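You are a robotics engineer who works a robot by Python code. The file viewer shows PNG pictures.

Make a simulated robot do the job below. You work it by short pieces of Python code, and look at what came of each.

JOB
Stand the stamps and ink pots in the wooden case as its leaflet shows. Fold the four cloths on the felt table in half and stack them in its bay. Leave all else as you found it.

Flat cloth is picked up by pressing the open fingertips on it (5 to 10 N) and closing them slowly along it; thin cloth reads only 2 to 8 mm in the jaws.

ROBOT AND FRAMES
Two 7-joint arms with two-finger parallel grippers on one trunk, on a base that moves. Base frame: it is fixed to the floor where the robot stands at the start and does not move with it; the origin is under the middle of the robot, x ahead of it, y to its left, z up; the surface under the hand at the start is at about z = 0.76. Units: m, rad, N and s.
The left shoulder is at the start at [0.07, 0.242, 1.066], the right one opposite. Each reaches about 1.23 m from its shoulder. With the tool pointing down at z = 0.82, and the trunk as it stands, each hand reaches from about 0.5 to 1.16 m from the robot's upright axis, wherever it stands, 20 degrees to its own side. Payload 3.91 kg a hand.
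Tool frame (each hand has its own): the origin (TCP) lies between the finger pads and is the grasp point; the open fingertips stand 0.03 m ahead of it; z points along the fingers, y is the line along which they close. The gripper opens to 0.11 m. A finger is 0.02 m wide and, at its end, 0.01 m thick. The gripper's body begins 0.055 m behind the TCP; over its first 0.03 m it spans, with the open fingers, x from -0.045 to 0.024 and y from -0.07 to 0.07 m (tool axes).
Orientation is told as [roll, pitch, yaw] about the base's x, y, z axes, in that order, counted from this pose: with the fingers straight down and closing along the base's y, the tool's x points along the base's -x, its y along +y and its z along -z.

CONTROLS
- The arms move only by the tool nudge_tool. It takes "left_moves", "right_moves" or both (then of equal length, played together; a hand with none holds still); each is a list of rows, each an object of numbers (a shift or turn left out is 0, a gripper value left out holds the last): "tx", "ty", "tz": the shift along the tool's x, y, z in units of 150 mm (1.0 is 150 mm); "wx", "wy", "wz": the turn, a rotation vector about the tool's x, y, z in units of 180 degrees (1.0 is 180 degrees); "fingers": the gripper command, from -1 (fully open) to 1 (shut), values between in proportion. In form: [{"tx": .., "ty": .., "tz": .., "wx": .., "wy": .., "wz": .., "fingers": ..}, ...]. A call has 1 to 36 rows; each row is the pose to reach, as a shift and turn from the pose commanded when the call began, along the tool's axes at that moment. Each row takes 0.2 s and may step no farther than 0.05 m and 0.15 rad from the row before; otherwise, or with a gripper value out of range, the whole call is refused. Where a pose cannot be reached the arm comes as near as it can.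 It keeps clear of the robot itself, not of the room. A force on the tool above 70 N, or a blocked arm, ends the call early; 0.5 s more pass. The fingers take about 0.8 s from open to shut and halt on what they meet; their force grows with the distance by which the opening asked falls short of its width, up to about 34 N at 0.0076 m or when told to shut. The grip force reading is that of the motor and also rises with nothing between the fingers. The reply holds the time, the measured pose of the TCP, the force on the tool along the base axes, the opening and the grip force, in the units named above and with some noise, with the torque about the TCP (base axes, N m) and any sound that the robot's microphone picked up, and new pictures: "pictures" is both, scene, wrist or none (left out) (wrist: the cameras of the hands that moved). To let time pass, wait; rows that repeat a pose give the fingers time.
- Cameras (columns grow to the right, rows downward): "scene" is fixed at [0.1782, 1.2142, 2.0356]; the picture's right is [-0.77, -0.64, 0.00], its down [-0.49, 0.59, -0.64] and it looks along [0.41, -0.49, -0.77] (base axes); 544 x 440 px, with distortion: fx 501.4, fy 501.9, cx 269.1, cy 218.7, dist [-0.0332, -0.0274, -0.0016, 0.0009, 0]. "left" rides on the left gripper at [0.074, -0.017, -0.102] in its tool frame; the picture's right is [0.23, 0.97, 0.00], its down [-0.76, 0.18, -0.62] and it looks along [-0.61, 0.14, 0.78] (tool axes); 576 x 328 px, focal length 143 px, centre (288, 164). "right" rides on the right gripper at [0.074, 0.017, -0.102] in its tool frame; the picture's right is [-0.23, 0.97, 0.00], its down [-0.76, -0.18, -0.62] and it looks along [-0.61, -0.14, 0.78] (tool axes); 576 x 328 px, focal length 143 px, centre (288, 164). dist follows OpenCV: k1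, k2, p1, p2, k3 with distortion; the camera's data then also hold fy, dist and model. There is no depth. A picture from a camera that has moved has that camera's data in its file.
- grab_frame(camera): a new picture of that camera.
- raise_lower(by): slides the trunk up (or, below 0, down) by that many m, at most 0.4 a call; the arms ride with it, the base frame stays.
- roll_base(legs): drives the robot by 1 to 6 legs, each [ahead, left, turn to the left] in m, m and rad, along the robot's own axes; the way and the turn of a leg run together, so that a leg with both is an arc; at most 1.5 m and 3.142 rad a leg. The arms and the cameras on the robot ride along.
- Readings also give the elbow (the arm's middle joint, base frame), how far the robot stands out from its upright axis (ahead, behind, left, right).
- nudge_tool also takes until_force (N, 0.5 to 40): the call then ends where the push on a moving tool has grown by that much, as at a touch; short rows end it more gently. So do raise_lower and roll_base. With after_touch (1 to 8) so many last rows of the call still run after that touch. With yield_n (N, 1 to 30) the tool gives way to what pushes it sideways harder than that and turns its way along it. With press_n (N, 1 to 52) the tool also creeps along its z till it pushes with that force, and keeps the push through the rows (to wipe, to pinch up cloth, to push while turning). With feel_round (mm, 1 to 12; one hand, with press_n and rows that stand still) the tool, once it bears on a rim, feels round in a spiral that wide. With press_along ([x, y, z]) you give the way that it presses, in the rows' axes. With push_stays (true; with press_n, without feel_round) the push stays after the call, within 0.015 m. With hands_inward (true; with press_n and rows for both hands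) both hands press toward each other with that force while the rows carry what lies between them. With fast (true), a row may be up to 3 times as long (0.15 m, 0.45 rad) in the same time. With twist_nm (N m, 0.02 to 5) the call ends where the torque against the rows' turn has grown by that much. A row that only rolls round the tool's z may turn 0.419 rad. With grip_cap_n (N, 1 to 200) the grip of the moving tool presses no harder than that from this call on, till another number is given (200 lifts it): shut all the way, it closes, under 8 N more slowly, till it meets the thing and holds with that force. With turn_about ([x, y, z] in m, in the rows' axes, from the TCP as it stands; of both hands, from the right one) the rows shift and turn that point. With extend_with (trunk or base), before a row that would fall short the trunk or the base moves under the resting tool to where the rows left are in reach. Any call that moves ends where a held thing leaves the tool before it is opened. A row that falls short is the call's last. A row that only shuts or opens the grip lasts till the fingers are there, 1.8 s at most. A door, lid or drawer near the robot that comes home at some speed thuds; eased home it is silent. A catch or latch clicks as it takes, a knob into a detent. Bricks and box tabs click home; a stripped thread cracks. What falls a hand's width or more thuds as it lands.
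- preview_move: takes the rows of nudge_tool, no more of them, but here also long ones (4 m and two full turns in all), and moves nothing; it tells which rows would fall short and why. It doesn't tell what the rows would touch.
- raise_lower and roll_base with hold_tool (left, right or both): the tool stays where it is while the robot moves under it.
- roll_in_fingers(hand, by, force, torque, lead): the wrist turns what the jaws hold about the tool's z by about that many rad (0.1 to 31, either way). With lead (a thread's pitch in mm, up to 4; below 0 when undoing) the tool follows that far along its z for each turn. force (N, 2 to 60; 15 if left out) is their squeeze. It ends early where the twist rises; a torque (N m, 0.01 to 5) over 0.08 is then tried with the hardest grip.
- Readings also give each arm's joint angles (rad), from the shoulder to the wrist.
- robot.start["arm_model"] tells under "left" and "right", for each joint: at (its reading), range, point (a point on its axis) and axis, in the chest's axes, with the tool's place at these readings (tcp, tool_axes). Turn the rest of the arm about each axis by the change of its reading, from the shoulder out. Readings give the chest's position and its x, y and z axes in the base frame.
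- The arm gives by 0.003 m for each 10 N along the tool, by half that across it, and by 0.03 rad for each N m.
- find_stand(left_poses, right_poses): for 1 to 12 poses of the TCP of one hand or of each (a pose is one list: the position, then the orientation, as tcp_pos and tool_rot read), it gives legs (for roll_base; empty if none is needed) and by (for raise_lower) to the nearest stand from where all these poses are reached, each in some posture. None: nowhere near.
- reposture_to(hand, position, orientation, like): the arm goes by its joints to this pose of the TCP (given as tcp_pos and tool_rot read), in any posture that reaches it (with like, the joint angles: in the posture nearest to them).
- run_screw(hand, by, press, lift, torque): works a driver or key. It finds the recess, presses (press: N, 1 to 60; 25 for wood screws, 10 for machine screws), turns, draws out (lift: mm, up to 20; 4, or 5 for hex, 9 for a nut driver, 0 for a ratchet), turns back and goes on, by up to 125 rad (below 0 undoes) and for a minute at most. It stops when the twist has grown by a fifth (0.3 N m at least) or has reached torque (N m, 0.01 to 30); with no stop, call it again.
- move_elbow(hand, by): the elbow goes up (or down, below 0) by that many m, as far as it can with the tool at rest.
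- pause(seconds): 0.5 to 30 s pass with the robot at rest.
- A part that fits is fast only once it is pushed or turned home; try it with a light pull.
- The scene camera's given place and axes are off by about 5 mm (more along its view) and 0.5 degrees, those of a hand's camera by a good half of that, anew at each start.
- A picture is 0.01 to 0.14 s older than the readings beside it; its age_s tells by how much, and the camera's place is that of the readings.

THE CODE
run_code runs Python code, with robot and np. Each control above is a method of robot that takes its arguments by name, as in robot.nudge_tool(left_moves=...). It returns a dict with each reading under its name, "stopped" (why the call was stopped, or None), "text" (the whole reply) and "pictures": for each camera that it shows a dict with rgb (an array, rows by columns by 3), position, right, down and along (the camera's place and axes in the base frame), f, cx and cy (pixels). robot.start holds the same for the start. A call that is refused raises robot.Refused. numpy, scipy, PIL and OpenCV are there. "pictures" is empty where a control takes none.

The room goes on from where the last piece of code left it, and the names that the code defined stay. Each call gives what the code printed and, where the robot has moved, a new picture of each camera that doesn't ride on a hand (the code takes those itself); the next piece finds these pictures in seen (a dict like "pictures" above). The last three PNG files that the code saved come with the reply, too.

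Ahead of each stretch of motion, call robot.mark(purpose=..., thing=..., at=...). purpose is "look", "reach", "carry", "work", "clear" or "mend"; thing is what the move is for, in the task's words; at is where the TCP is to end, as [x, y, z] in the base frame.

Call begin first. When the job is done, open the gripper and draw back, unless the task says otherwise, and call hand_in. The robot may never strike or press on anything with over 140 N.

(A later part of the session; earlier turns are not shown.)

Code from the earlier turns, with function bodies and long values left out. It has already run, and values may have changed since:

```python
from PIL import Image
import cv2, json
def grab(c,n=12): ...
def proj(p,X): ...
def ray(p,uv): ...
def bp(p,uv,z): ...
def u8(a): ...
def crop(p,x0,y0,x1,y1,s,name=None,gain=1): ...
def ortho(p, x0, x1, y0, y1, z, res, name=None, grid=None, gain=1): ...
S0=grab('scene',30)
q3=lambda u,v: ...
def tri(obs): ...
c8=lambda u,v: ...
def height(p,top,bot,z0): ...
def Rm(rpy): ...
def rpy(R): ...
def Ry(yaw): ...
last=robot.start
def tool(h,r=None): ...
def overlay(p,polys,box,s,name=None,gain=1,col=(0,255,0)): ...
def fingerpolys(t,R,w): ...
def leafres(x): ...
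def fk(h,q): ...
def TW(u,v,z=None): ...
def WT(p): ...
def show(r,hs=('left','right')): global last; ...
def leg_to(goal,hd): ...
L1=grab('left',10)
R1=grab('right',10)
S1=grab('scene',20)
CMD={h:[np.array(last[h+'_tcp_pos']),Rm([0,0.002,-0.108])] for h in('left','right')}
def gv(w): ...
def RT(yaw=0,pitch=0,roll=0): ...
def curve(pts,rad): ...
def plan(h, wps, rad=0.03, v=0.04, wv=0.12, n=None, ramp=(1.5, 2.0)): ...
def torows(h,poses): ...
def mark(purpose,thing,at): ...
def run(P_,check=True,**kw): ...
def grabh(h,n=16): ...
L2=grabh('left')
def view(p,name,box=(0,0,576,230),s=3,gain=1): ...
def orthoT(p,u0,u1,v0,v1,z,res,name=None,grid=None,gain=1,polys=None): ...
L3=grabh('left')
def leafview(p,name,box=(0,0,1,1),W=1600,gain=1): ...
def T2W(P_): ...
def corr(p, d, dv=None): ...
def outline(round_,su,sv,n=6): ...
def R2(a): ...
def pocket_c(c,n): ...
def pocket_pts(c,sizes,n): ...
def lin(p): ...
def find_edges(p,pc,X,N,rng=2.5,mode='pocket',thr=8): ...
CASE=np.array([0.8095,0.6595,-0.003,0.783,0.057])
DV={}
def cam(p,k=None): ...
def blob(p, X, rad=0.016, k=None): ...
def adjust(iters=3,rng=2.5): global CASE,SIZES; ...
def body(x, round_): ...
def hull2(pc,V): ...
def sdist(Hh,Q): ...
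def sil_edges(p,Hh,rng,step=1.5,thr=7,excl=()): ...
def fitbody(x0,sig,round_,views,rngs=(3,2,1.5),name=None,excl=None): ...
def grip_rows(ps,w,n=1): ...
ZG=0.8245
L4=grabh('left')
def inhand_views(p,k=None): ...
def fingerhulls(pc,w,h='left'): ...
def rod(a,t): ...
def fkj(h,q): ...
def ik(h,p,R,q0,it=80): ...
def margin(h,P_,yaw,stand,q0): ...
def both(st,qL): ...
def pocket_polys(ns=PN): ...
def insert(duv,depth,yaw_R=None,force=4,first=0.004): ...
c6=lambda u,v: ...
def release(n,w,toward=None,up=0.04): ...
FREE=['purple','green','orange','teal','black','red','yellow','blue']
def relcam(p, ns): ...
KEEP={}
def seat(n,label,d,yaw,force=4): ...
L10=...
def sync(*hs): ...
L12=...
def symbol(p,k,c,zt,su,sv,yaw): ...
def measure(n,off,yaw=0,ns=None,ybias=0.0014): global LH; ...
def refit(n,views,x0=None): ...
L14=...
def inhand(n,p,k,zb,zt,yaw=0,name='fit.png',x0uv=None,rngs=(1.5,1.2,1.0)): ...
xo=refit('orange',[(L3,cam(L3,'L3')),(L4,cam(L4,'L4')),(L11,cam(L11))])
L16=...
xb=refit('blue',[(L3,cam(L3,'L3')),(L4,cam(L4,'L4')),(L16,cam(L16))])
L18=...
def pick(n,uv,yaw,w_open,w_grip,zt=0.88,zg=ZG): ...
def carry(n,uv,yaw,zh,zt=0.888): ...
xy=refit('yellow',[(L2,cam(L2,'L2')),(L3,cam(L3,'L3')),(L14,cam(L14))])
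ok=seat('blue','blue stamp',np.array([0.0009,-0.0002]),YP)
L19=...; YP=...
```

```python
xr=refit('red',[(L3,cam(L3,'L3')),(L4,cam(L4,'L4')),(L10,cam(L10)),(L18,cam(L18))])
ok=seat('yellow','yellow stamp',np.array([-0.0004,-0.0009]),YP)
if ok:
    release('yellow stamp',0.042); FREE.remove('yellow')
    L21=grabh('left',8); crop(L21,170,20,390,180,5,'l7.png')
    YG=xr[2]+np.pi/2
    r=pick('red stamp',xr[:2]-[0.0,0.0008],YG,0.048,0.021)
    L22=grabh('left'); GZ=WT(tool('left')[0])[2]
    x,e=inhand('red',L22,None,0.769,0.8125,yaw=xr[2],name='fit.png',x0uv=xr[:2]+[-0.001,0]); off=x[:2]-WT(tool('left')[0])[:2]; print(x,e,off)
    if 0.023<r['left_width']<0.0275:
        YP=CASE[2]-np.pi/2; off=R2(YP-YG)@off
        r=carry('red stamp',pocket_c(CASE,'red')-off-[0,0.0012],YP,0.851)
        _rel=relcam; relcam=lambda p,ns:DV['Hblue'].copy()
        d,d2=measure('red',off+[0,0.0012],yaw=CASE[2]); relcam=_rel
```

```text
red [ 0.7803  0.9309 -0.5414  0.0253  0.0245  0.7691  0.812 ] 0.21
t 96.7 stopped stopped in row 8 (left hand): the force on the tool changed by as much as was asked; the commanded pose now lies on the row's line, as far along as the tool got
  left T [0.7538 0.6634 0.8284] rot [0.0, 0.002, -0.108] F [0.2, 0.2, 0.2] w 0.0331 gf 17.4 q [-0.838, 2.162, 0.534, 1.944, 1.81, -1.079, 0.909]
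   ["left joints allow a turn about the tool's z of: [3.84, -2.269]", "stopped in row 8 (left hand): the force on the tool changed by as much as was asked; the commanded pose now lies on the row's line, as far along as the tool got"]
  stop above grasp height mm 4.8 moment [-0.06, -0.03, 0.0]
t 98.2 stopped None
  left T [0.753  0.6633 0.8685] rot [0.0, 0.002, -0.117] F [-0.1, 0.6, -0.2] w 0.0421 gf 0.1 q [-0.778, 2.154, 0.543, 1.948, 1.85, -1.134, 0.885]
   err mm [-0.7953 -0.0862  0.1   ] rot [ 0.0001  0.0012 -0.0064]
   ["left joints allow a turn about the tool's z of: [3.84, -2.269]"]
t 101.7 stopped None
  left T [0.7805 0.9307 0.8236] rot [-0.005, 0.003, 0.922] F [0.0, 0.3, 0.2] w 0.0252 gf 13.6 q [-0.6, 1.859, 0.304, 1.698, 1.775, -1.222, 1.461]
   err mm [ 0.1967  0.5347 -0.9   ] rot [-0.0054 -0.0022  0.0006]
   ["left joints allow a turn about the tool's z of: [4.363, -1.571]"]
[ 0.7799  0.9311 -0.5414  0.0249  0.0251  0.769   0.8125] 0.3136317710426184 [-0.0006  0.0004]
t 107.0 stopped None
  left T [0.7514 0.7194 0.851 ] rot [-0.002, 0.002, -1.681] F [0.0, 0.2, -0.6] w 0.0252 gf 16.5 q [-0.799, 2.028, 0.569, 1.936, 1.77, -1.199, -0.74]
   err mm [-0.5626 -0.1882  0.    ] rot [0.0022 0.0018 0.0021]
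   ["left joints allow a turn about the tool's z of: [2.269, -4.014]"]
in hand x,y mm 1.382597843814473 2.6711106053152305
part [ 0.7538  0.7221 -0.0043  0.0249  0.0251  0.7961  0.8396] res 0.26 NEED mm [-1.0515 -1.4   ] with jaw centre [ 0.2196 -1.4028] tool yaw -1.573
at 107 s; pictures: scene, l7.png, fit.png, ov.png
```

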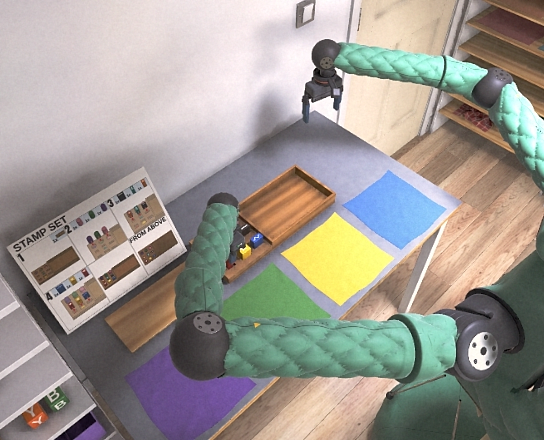

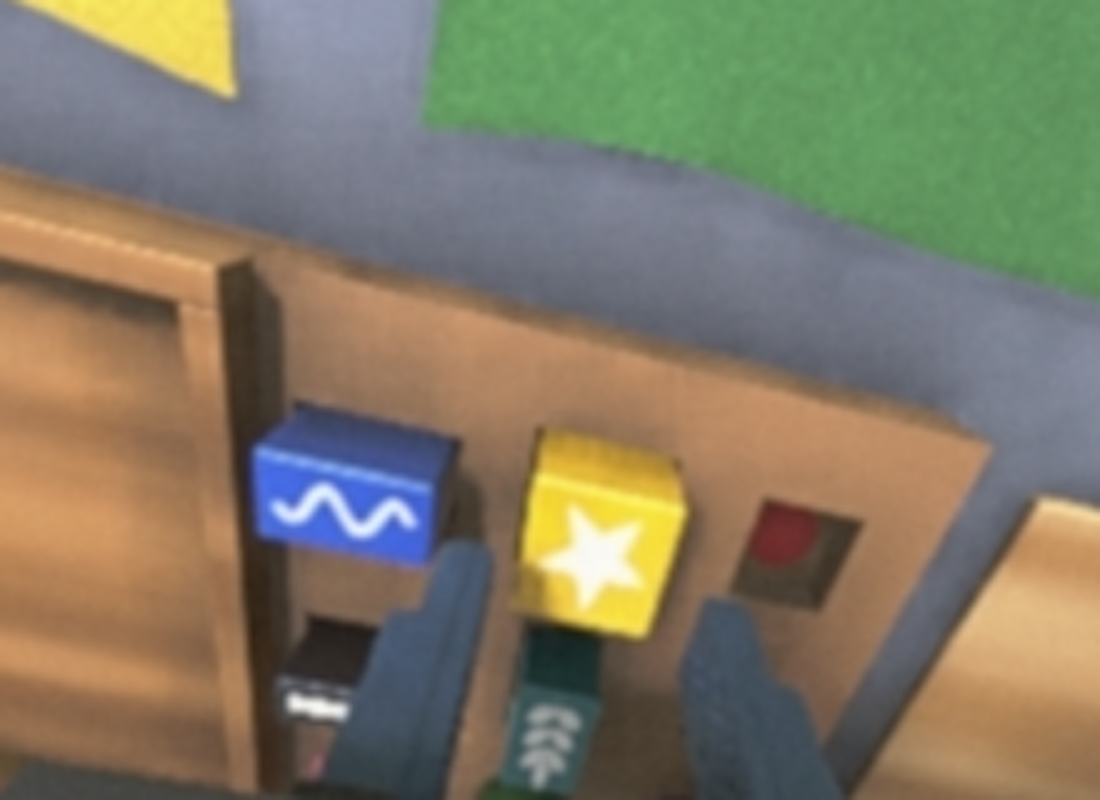

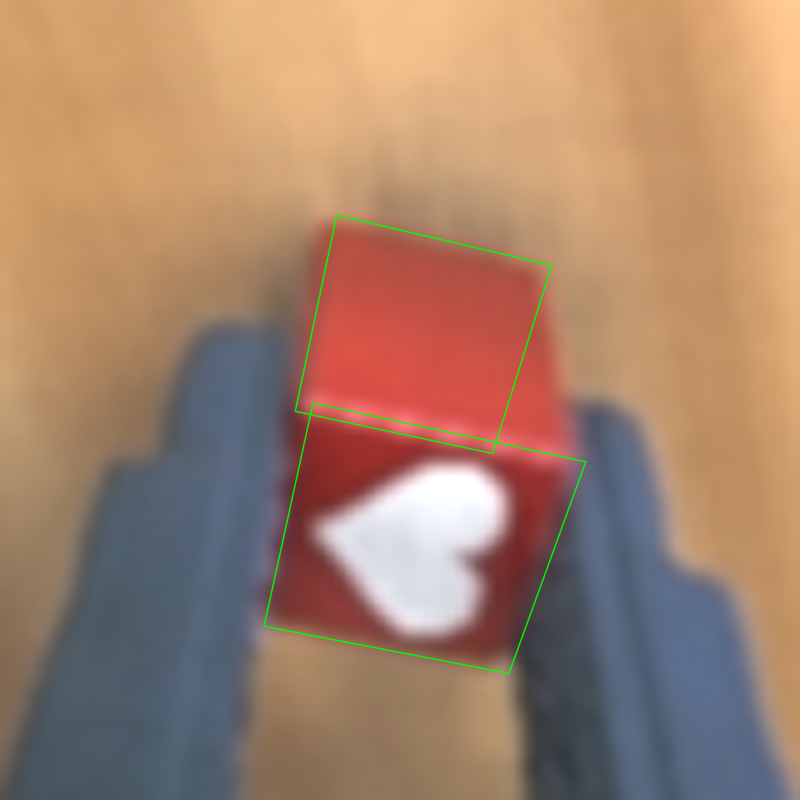

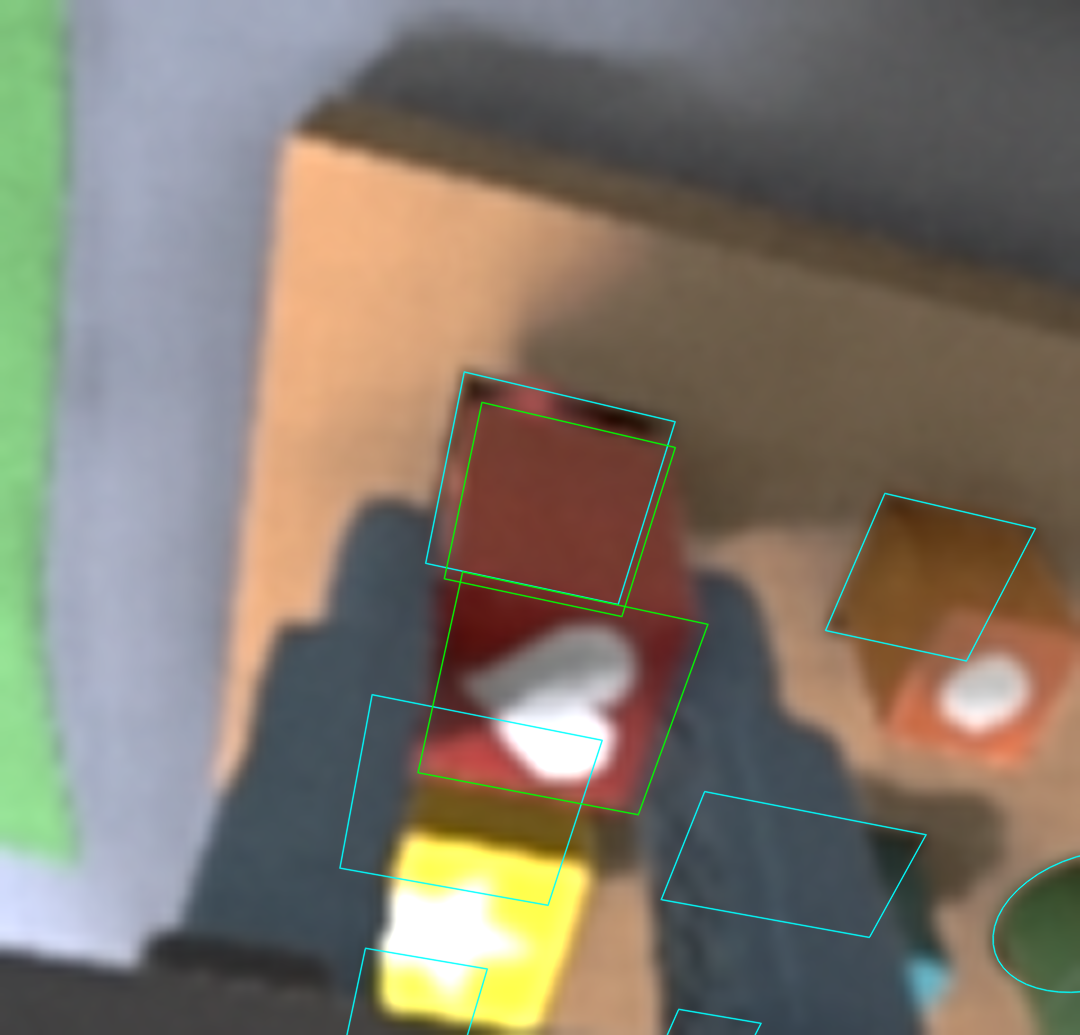

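```python
ok=seat('red','red stamp',np.array([0.0001,-0.0012]),YP)
if ok:
    release('red stamp',0.040,up=0.05); FREE.remove('red')
    L23=grabh('left'); crop(L23,0,0,576,328,3,'left.png')
    R2_=grabh('right'); crop(R2_,0,0,576,328,3,'right.png')
    S2=grab('scene',20); orthoT(S1,0.38,0.95,-0.02,1.22,0.763,0.0008,'top.png',0.05)
print(last['text'])
```

```text
t 109.0 stopped stopped in row 8 (left hand): the force on the tool changed by as much as was asked; the commanded pose now lies on the row's line, as far along as the tool got
  left T [0.7525 0.718  0.829 ] rot [-0.003, 0.002, -1.681] F [0.4, 0.5, 0.7] w 0.0252 gf 16.6 q [-0.831, 2.039, 0.559, 1.93, 1.756, -1.162, -0.733]
   ["left joints allow a turn about the tool's z of: [2.269, -4.014]", "stopped in row 8 (left hand): the force on the tool changed by as much as was asked; the commanded pose now lies on the row's line, as far along as the tool got"]
  stop above grasp height mm 5.4 moment [-0.05, -0.02, 0.0]
t 110.5 stopped None
  left T [0.7517 0.7179 0.8789] rot [-0.002, 0.0, -1.681] F [0.2, 0.0, 0.0] w 0.04 gf 0.1 q [-0.754, 2.03, 0.567, 1.936, 1.801, -1.234, -0.75]
   err mm [-0.7953 -0.0862 -0.1   ] rot [-0.0007  0.0009  0.0013]
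   ["left joints allow a turn about the tool's z of: [2.269, -4.014]"]
t: 110.5
left_tcp_pos: [0.8247, 0.6327, 0.8789]
left_tool_rot: [-0.002, 0.0, -1.681]
left_force: [0.2, 0.0, 0.0]
left_moment: [-0.01, 0.02, -0.01]
left_width: 0.04
left_finger_force: 0.1
left_joint angles: [-0.754, 2.03, 0.567, 1.936, 1.801, -1.234, -0.75]
left_elbow: [0.501, 0.991, 1.232]
right_tcp_pos: [0.8887, 0.108, 1.0238]
right_tool_rot: [-0.002, 0.002, -0.319]
right_force: [0.1, -0.6, -0.1]
right_moment: [0.09, 0.01, 0.0]
right_width: 0.1102
right_finger_force: 0.2
right_joint angles: [1.737, 0.333, -1.534, 1.274, 1.689, -1.698, 0.953]
right_elbow: [0.457, -0.155, 1.153]
left joints allow a turn about the tool's z of: [2.269, -4.014]
trunk travel left (down, up): [-0.511, 0.429]
robot x, y, heading: [0.0182, 0.3947, -0.321]
stands out: [0.97, 0.27, 0.82, 0.46]
chest position: [0.0314, 0.3933, 1.065]
chest axes: [[0.9497, -0.313, -0.0098], [0.313, 0.9498, -0.0032], [0.0103, -0.0001, 0.9999]]
at 111 s; pictures: scene, left.png, right.png, top.png
```

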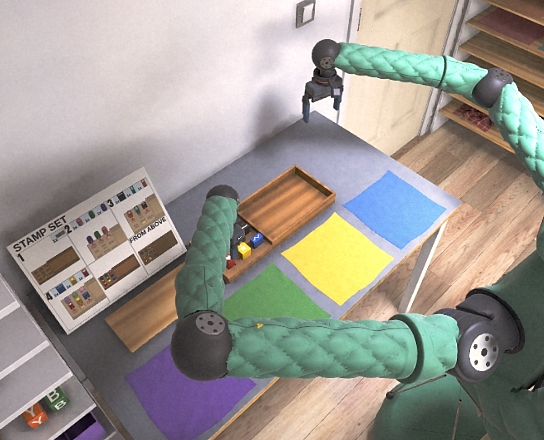

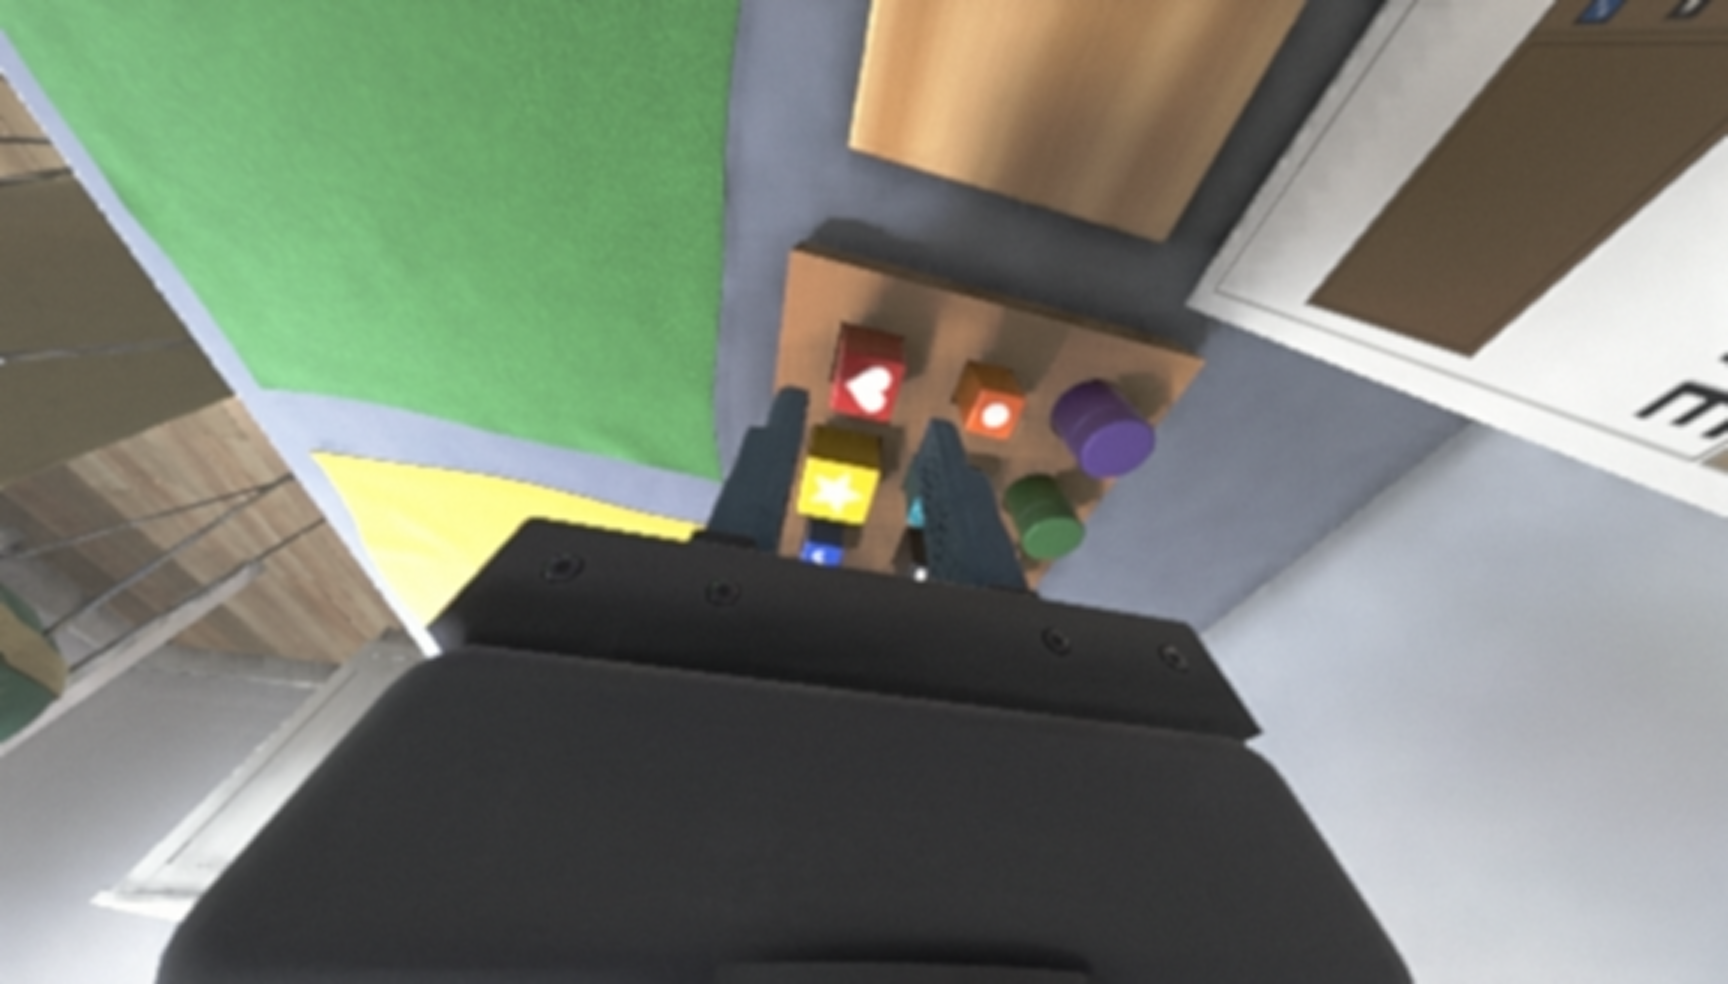

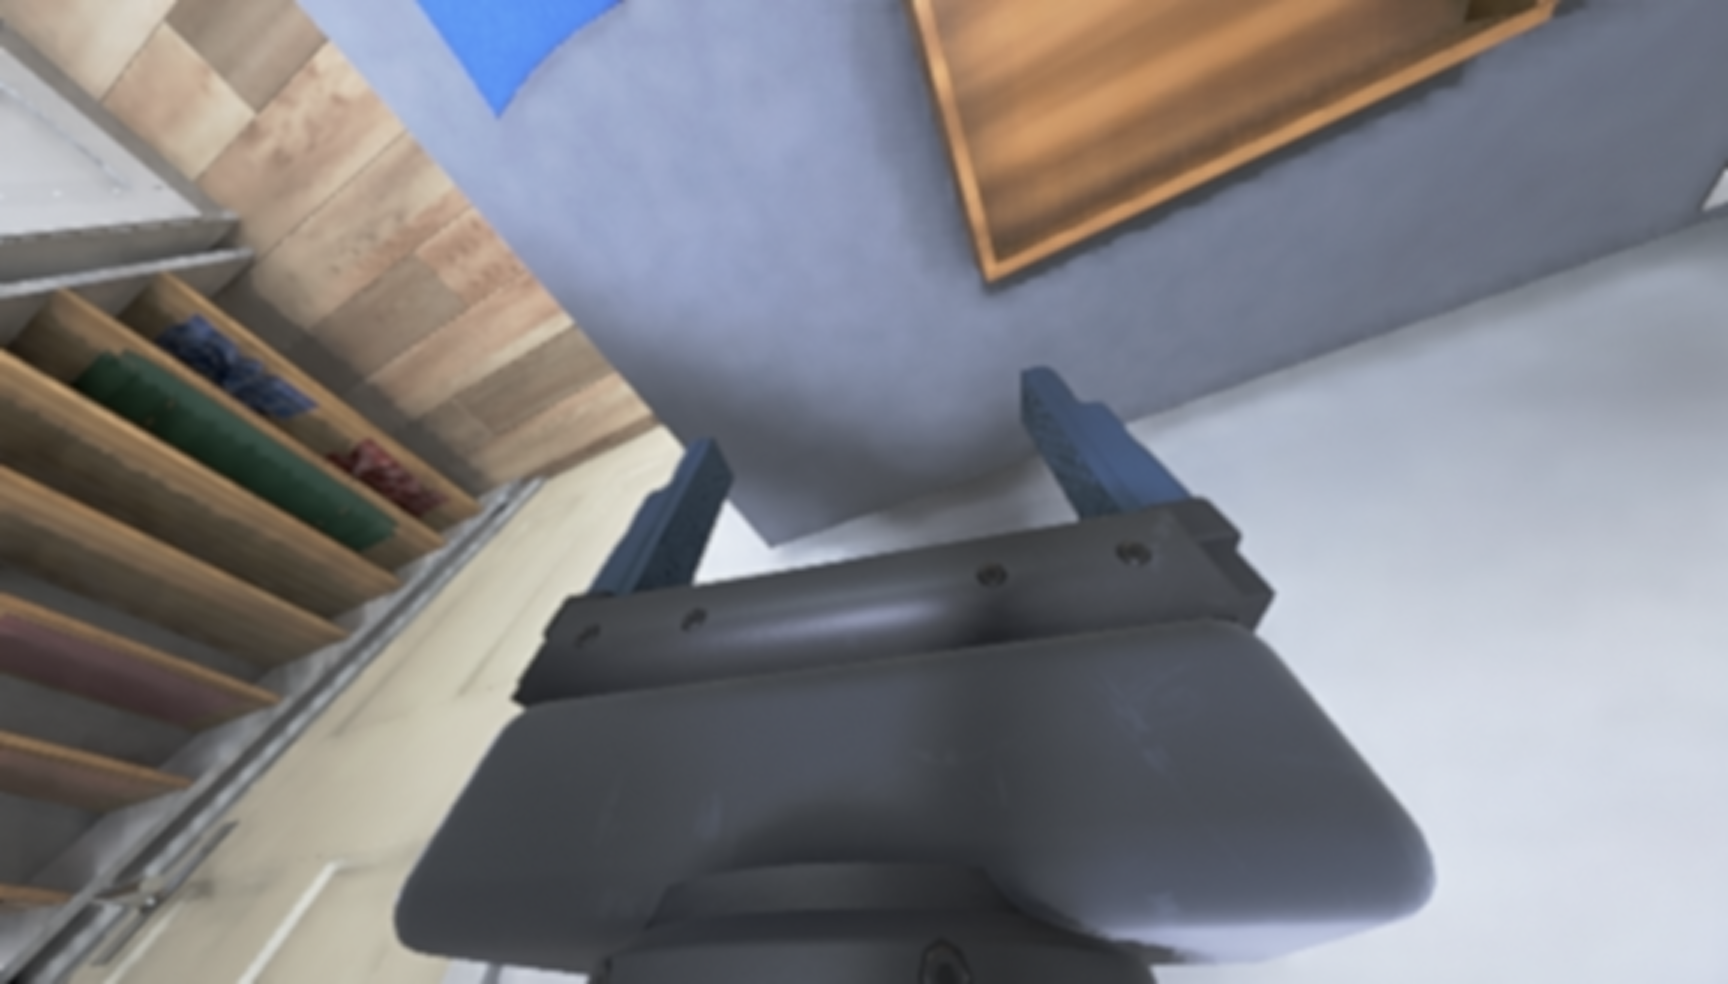

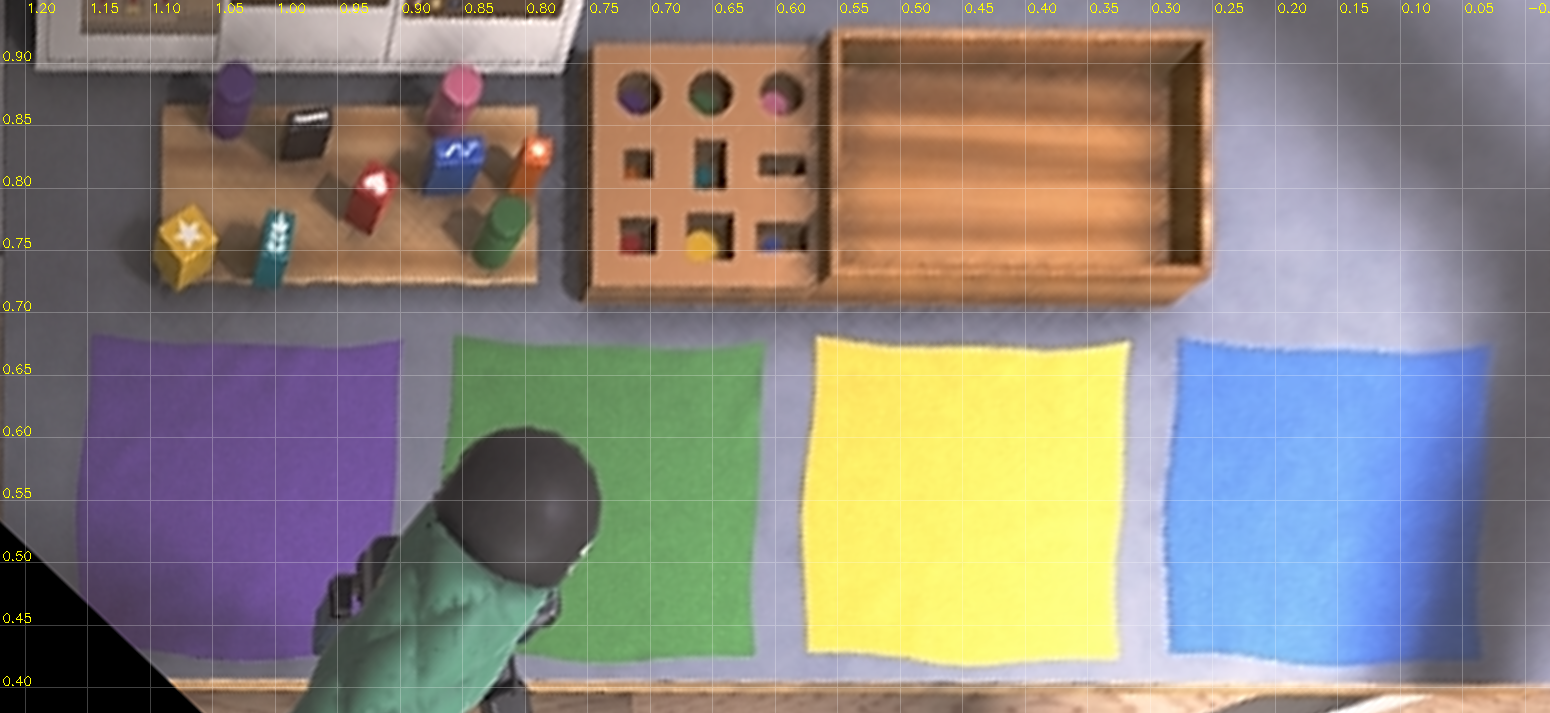

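```python
ZT=0.7655
def cmask(a,n):
    a=a.astype(float); r,g,b=a[...,0],a[...,1],a[...,2]
    if n=='yellow': return (np.minimum(r,g)-b>55)&(g>0.85*r)
    if n=='green': return (g-np.maximum(r,b)>14)&(g>1.12*b)
    if n=='blue': return (b-r>0.36*b)&(b>90)&(g>r)
    if n=='purple': return (b-g>0.26*b)&(r>g*1.12)
CV=dict(purple=1.03,green=0.745,yellow=0.455,blue=0.16)
CL={}
for n,vc in CV.items():
    S=S1 if n in('yellow','blue') else S0
    res=0.001; a=orthoT(cam(S),0.40,0.71,vc-0.16,vc+0.16,ZT,res); m=cmask(a,n)
    k,lab,st,_=cv2.connectedComponentsWithStats(m.astype(np.uint8)); m=lab==1+st[1:,4].argmax()
    U=0.71-np.arange(m.shape[0])*res; V=vc+0.16-np.arange(m.shape[1])*res
    print(n,'area',m.sum()*res*res)
    for u in(0.44,0.55,0.66): vv=V[m[np.abs(U-u).argmin()]]; print('   u',u,'v %.3f %.3f mid %.3f'%(vv.min(),vv.max(),(vv.min()+vv.max())/2))
    for v in(-.11,-.095,0,.095,.11): uu=U[m[:,np.abs(V-vc-v).argmin()]]; print('   v %.3f u %.3f %.3f mid %.3f'%(vc+v,uu.min(),uu.max(),(uu.min()+uu.max())/2))
orthoT(cam(S1),0.68,0.94,0.24,0.62,0.806,0.0004,'bay.png',0.02)
orthoT(cam(KEEP['Hblack'],'Hblack'),0.68,0.94,0.24,0.62,0.806,0.0004,'bay2.png',0.02)
orthoT(cam(R1,'R1'),0.68,0.94,0.24,0.62,0.806,0.0004,'bay3.png',0.02)
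ql=last['left_joint angles']; qr=last['right_joint angles']
tgs=dict(blue=(0.55,0.16,0.795),yellow=(0.55,0.457,0.795),green=(0.55,0.745,0.795),purple=(0.55,1.035,0.795),bayN=(0.74,0.43,0.94),bayF=(0.865,0.43,0.80))
def both(st,names):
    return [(margin('left',np.array(tgs[n])+[0,.095,0],-1.57,st,ql)[0],margin('right',np.array(tgs[n])-[0,.095,0],1.57,st,qr)[0]) for n in names]
out=[]
for bu in(-0.08,0.0):
  for bv in(0.15,0.25,0.35,0.45):
    for hd in(-0.15,-0.3,-0.45):
        st=(bu,bv,hd,0); m=np.array(both(st,['blue','green','bayF'])); out.append((m.min(),st,m.round(2).tolist()))
for o in sorted(out,reverse=True)[:8]: print(o)
```

```text
purple area 0.0611
   u 0.44 v 0.908 1.118 mid 1.013
   u 0.55 v 0.906 1.159 mid 1.032
   u 0.66 v 0.902 1.147 mid 1.024
   v 0.920 u 0.431 0.679 mid 0.555
   v 0.935 u 0.431 0.677 mid 0.554
   v 1.030 u 0.426 0.678 mid 0.552
   v 1.125 u 0.447 0.683 mid 0.565
   v 1.140 u 0.461 0.686 mid 0.573
green area 0.061558
   u 0.44 v 0.621 0.867 mid 0.744
   u 0.55 v 0.618 0.870 mid 0.744
   u 0.66 v 0.613 0.859 mid 0.736
   v 0.635 u 0.430 0.677 mid 0.553
   v 0.650 u 0.430 0.676 mid 0.553
   v 0.745 u 0.429 0.678 mid 0.553
   v 0.840 u 0.436 0.683 mid 0.559
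   v 0.855 u 0.435 0.685 mid 0.560
yellow area 0.061506
   u 0.44 v 0.333 0.578 mid 0.455
   u 0.55 v 0.330 0.581 mid 0.455
   u 0.66 v 0.325 0.570 mid 0.448
   v 0.345 u 0.429 0.676 mid 0.552
   v 0.360 u 0.429 0.674 mid 0.551
   v 0.455 u 0.424 0.677 mid 0.550
   v 0.550 u 0.435 0.682 mid 0.558
   v 0.565 u 0.434 0.683 mid 0.558
blue area 0.060238
   u 0.44 v 0.049 0.289 mid 0.169
   u 0.55 v 0.046 0.293 mid 0.169
   u 0.66 v 0.037 0.282 mid 0.160
   v 0.050 u 0.434 0.675 mid 0.554
   v 0.065 u 0.431 0.673 mid 0.552
   v 0.160 u 0.424 0.673 mid 0.548
   v 0.255 u 0.435 0.679 mid 0.557
   v 0.270 u 0.434 0.681 mid 0.557
(np.float64(-0.0248068251384832), (-0.08, 0.25, -0.15, 0), [[-0.02, 0.45], [0.35, 0.02], [0.04, 0.32]])
(np.float64(-0.025355390477462603), (0.0, 0.25, -0.15, 0), [[-0.03, 0.27], [0.31, 0.03], [0.14, 0.44]])
(np.float64(-0.03345432477718813), (-0.08, 0.35, -0.3, 0), [[-0.03, 0.52], [0.31, 0.05], [0.11, 0.26]])
(np.float64(-0.03787922208162042), (-0.08, 0.45, -0.45, 0), [[-0.04, 0.52], [0.25, 0.08], [0.17, 0.17]])
(np.float64(-0.053528958521377845), (0.0, 0.35, -0.3, 0), [[-0.05, 0.35], [0.23, 0.07], [0.2, 0.4]])
(np.float64(-0.07118446949166213), (0.0, 0.45, -0.45, 0), [[-0.07, 0.47], [0.09, 0.1], [0.26, 0.34]])
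(np.float64(-0.07912216306593634), (0.0, 0.35, -0.45, 0), [[0.09, 0.44], [0.15, -0.08], [0.34, 0.2]])
(np.float64(-0.11028496124783932), (-0.08, 0.35, -0.45, 0), [[0.12, 0.51], [0.2, -0.11], [0.28, 0.01]])
at 111 s; pictures: bay.png, bay2.png, bay3.png
```

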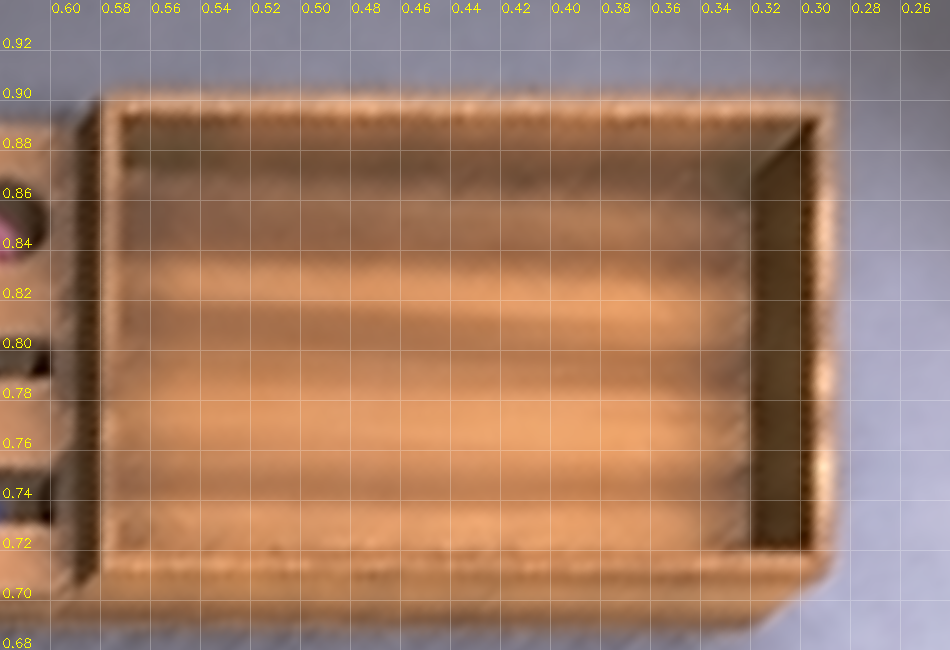

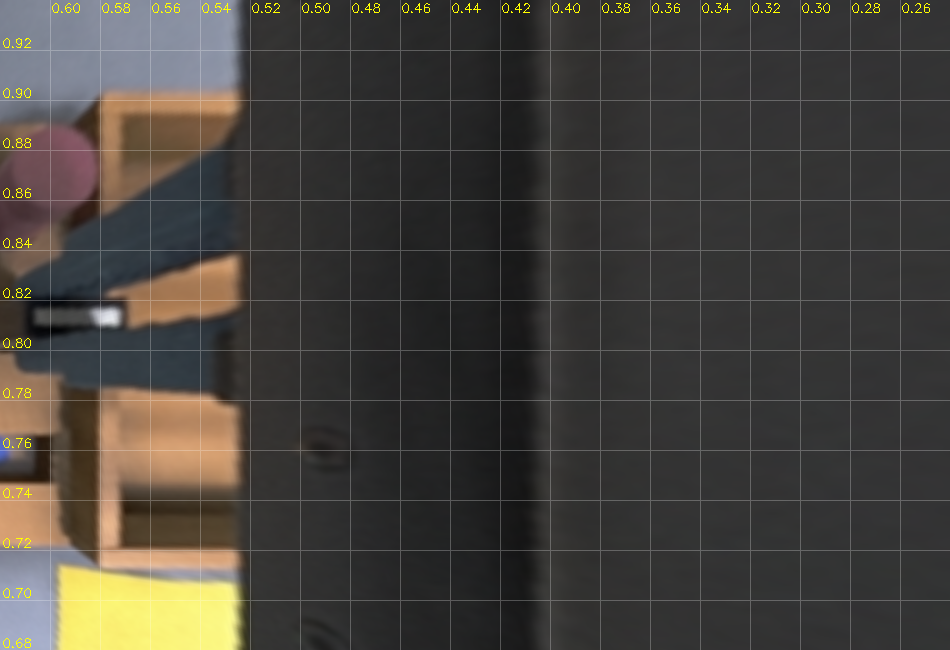

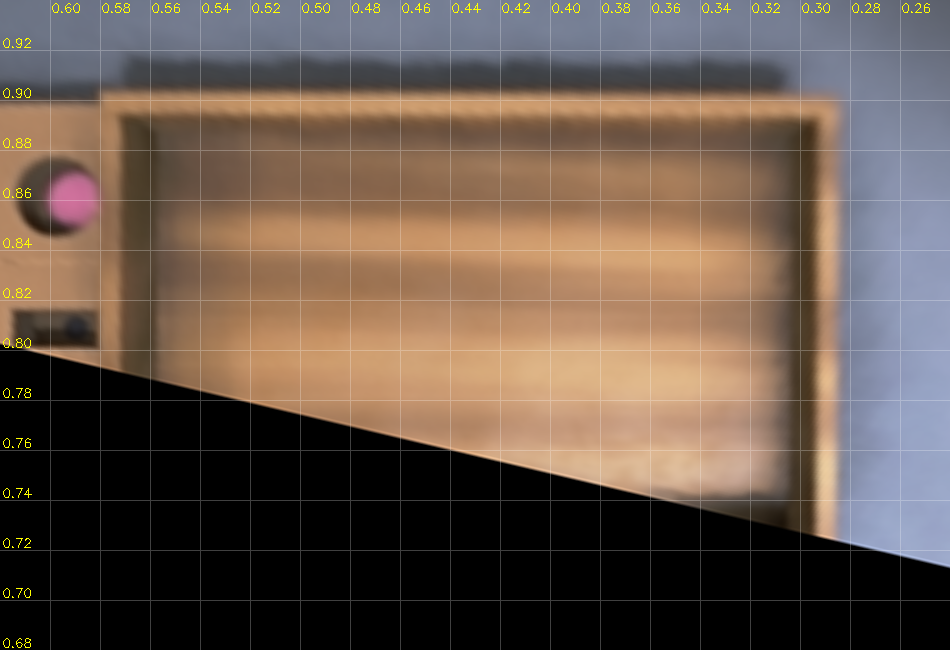

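```python
sync('left','right')
YL,YR=-np.pi/2,np.pi/2
def prev(seq,d=0.095):
    P_={'left':[(TW(u,v+d,z),RT(YL),None) for u,v,z in seq],'right':[(TW(u,v-d,z),RT(YR),None) for u,v,z in seq]}
    print(robot.preview_move(**{h+'_moves':torows(h,ps) for h,ps in P_.items()})['text'])
bay=[(0.74,0.4325,0.95),(0.80,0.4325,0.88),(0.865,0.4325,0.803),(0.875,0.4325,0.87)]
prev([(0.6,0.5,0.9),(0.553,0.455,0.85),(0.553,0.455,0.793),(0.56,0.455,0.95)]+bay)
prev([(0.6,0.6,0.9),(0.553,0.744,0.85),(0.553,0.744,0.793),(0.56,0.744,0.95)]+bay)
for st in [(-0.023,0.394,-0.21,0),(-0.023,0.394,-0.3,0),(-0.023,0.394,-0.5,0),(0.0,0.33,-0.45,0),(0.05,0.55,0.05,0),(0.0,0.6,0.05,0),(0.0,0.5,0.2,0),(0,0.45,0.25,0)]:
    print(st,np.round(both(st,list(tgs)),2).tolist())
```

```text
every row is in reach
every row is in reach
(-0.023, 0.394, -0.21, 0) [[-0.21, 0.36], [0.14, 0.45], [0.25, 0.24], [0.26, -0.36], [0.26, 0.37], [0.06, 0.51]]
(-0.023, 0.394, -0.3, 0) [[-0.12, 0.41], [0.09, 0.5], [0.22, 0.15], [0.2, -0.47], [0.36, 0.38], [0.14, 0.43]]
(-0.023, 0.394, -0.5, 0) [[0.08, 0.51], [0.01, 0.46], [0.15, -0.05], [0.13, -0.71], [0.42, 0.34], [0.34, 0.15]]
(0.0, 0.33, -0.45, 0) [[0.13, 0.44], [-0.01, 0.41], [0.14, -0.12], [0.14, -9.0], [0.38, 0.33], [0.35, 0.17]]
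(0.05, 0.55, 0.05, 0) [[-0.75, 0.19], [-0.23, 0.06], [0.11, 0.32], [0.35, 0.25], [-0.23, 0.35], [-0.36, 0.53]]
(0.0, 0.6, 0.05, 0) [[-0.82, 0.34], [-0.31, 0.15], [0.18, 0.34], [0.38, 0.35], [-0.34, 0.35], [-0.47, 0.53]]
(0.0, 0.5, 0.2, 0) [[-0.8, 0.18], [-0.28, 0.1], [0.17, 0.39], [0.35, 0.34], [-0.36, 0.35], [-0.51, 0.53]]
(0, 0.45, 0.25, 0) [[-0.76, 0.12], [-0.24, 0.1], [0.18, 0.44], [0.34, 0.31], [-0.34, 0.35], [-0.5, 0.53]]
at 111 s; pictures: scene
```

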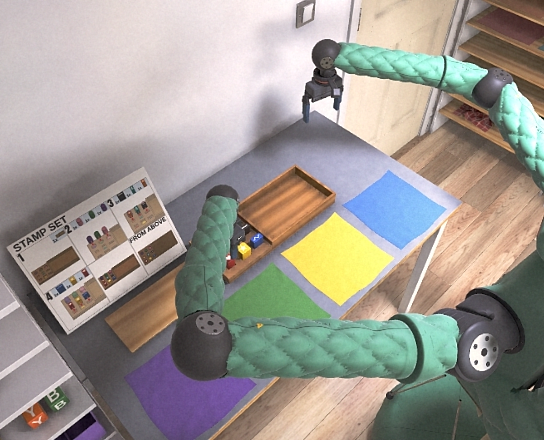

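```python
def edges(p,n,vc,z=ZT,vs=(-.095,0,.095)):
    res=0.001; a=orthoT(p,0.40,0.71,vc-0.16,vc+0.16,z,res); m=cmask(a,n)
    k,lab,st,_=cv2.connectedComponentsWithStats(m.astype(np.uint8)); m=lab==1+st[1:,4].argmax()
    U=0.71-np.arange(m.shape[0])*res; V=vc+0.16-np.arange(m.shape[1])*res; s=n
    for u in(0.44,0.55,0.66):
        vv=V[m[np.abs(U-u).argmin()]]
        if len(vv): s+=' | u%.2f v %.3f %.3f'%(u,vv.min(),vv.max())
    for v in vs:
        uu=U[m[:,np.abs(V-vc-v).argmin()]]
        if len(uu): s+=' | v%.3f u %.3f %.3f'%(vc+v,uu.min(),uu.max())
    print(s); return a
ims=[edges(cam(L1),'yellow',0.455),edges(cam(L23),'green',0.745),edges(cam(L1),'green',0.745),edges(cam(L1),'purple',1.03),edges(cam(L19),'yellow',0.455),edges(cam(L12),'purple',1.03)]
Image.fromarray(np.concatenate([i[:310,:320] for i in ims],1)).save('top.png')
```

```text
yellow | u0.44 v 0.433 0.581 | u0.55 v 0.347 0.585 | u0.66 v 0.338 0.573 | v0.360 u 0.532 0.668 | v0.455 u 0.425 0.671 | v0.550 u 0.435 0.676
green | u0.44 v 0.690 0.759 | u0.55 v 0.621 0.789 | u0.66 v 0.616 0.815 | v0.650 u 0.442 0.680 | v0.745 u 0.438 0.682
green | u0.44 v 0.624 0.866 | u0.55 v 0.622 0.868 | u0.66 v 0.618 0.851 | v0.650 u 0.431 0.639 | v0.745 u 0.426 0.533 | v0.840 u 0.436 0.660
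purple | u0.44 v 0.909 1.138 | u0.55 v 0.906 1.129 | v0.935 u 0.432 0.659 | v1.030 u 0.429 0.657 | v1.125 u 0.440 0.656
yellow | u0.44 v 0.456 0.476 | u0.55 v 0.433 0.581 | u0.66 v 0.454 0.570 | v0.455 u 0.441 0.677 | v0.550 u 0.448 0.687
purple | u0.55 v 0.914 0.942 | u0.66 v 0.909 1.033 | v0.935 u 0.545 0.684 | v1.030 u 0.652 0.686
at 111 s; pictures: top.png
```

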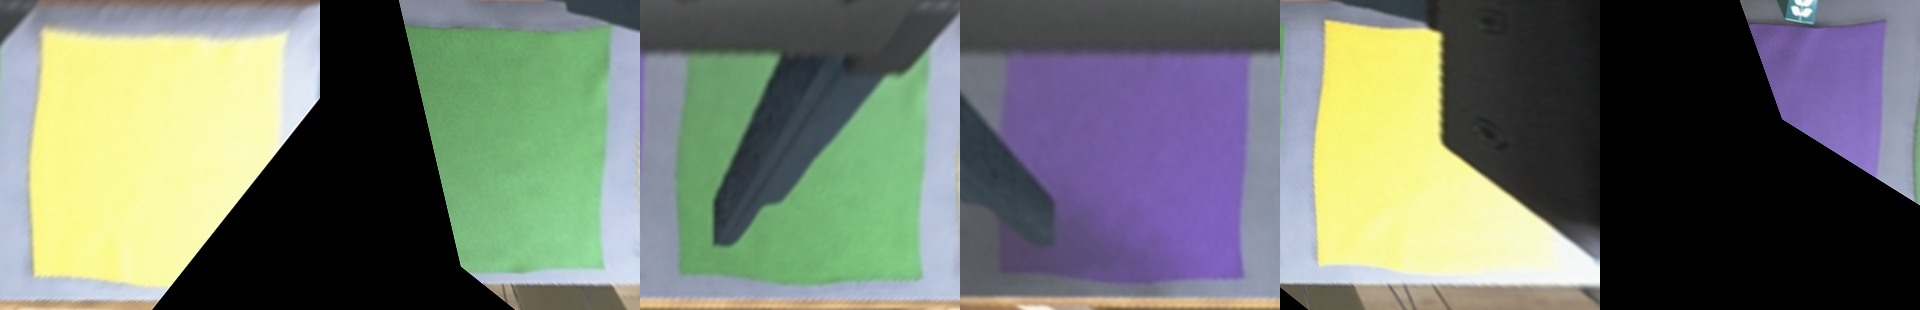

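```python
def plan2(wl,wr,**kw):
    a=plan('left',wl,**kw); b=plan('right',wr,**kw); n=max(len(a),len(b))
    return {'left':plan('left',wl,n=n,**kw),'right':plan('right',wr,n=n,**kw)}
D=0.095; WO=0.046
sync('left','right')
vc=0.454; uL,uR=0.559,0.553
mark('reach','yellow cloth',TW(uL,vc+D,0.792))
P_=plan2([(TW(uL,vc+D,0.875),RT(YL),WO),(TW(uL,vc+D,0.808),None,None)],[(TW(uR,vc-D,0.865),RT(YR),WO),(TW(uR,vc-D,0.808),None,None)],rad=0.04,v=0.038,wv=0.135,ramp=(1.5,3))
r=run(P_)
LA,RA_=grabh('left',10),grabh('right',10)
crop(LA,0,0,576,260,3,'left.png'); crop(RA_,0,0,576,260,3,'right.png')
Image.fromarray(np.concatenate([cv2.resize(edges(cam(p),'yellow',vc,0.762,vs=(-.11,-.095,-.06,.06,.095,.11))[:310,:320],None,fx=2,fy=2) for p in(LA,RA_)],1)).save('top.png')
```

```text
t 115.1 stopped None
  left T [0.5584 0.5498 0.8075] rot [0.004, 0.0, -1.681] F [0.0, 0.6, 0.2] w 0.0461 gf 0.1 q [-0.862, 2.215, 0.59, 2.374, 1.585, -1.025, -0.12]
  right T [0.5517 0.3584 0.8084] rot [0.0, 0.0, 1.463] F [-0.1, -0.4, 0.2] w 0.0461 gf 0.0 q [1.515, 0.394, -1.634, 2.082, 1.475, -1.522, -0.089]
   err mm [-0.6088  0.7924 -0.5   ] rot [-0.0004 -0.004  -0.0022]
   err mm [-1.3128 -0.6456  0.4   ] rot [0.     0.     0.0002]
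   ["left joints allow a turn about the tool's z of: [2.793, -3.142]", "right joints allow a turn about the tool's z of: [3.142, -2.793]"]
yellow | u0.44 v 0.463 0.575 | v0.514 u 0.437 0.508 | v0.549 u 0.439 0.524 | v0.564 u 0.439 0.534
yellow | u0.44 v 0.328 0.442 | u0.55 v 0.326 0.360 | v0.344 u 0.433 0.597 | v0.359 u 0.433 0.570 | v0.394 u 0.432 0.502
at 115 s; pictures: scene, left.png, right.png, top.png
```

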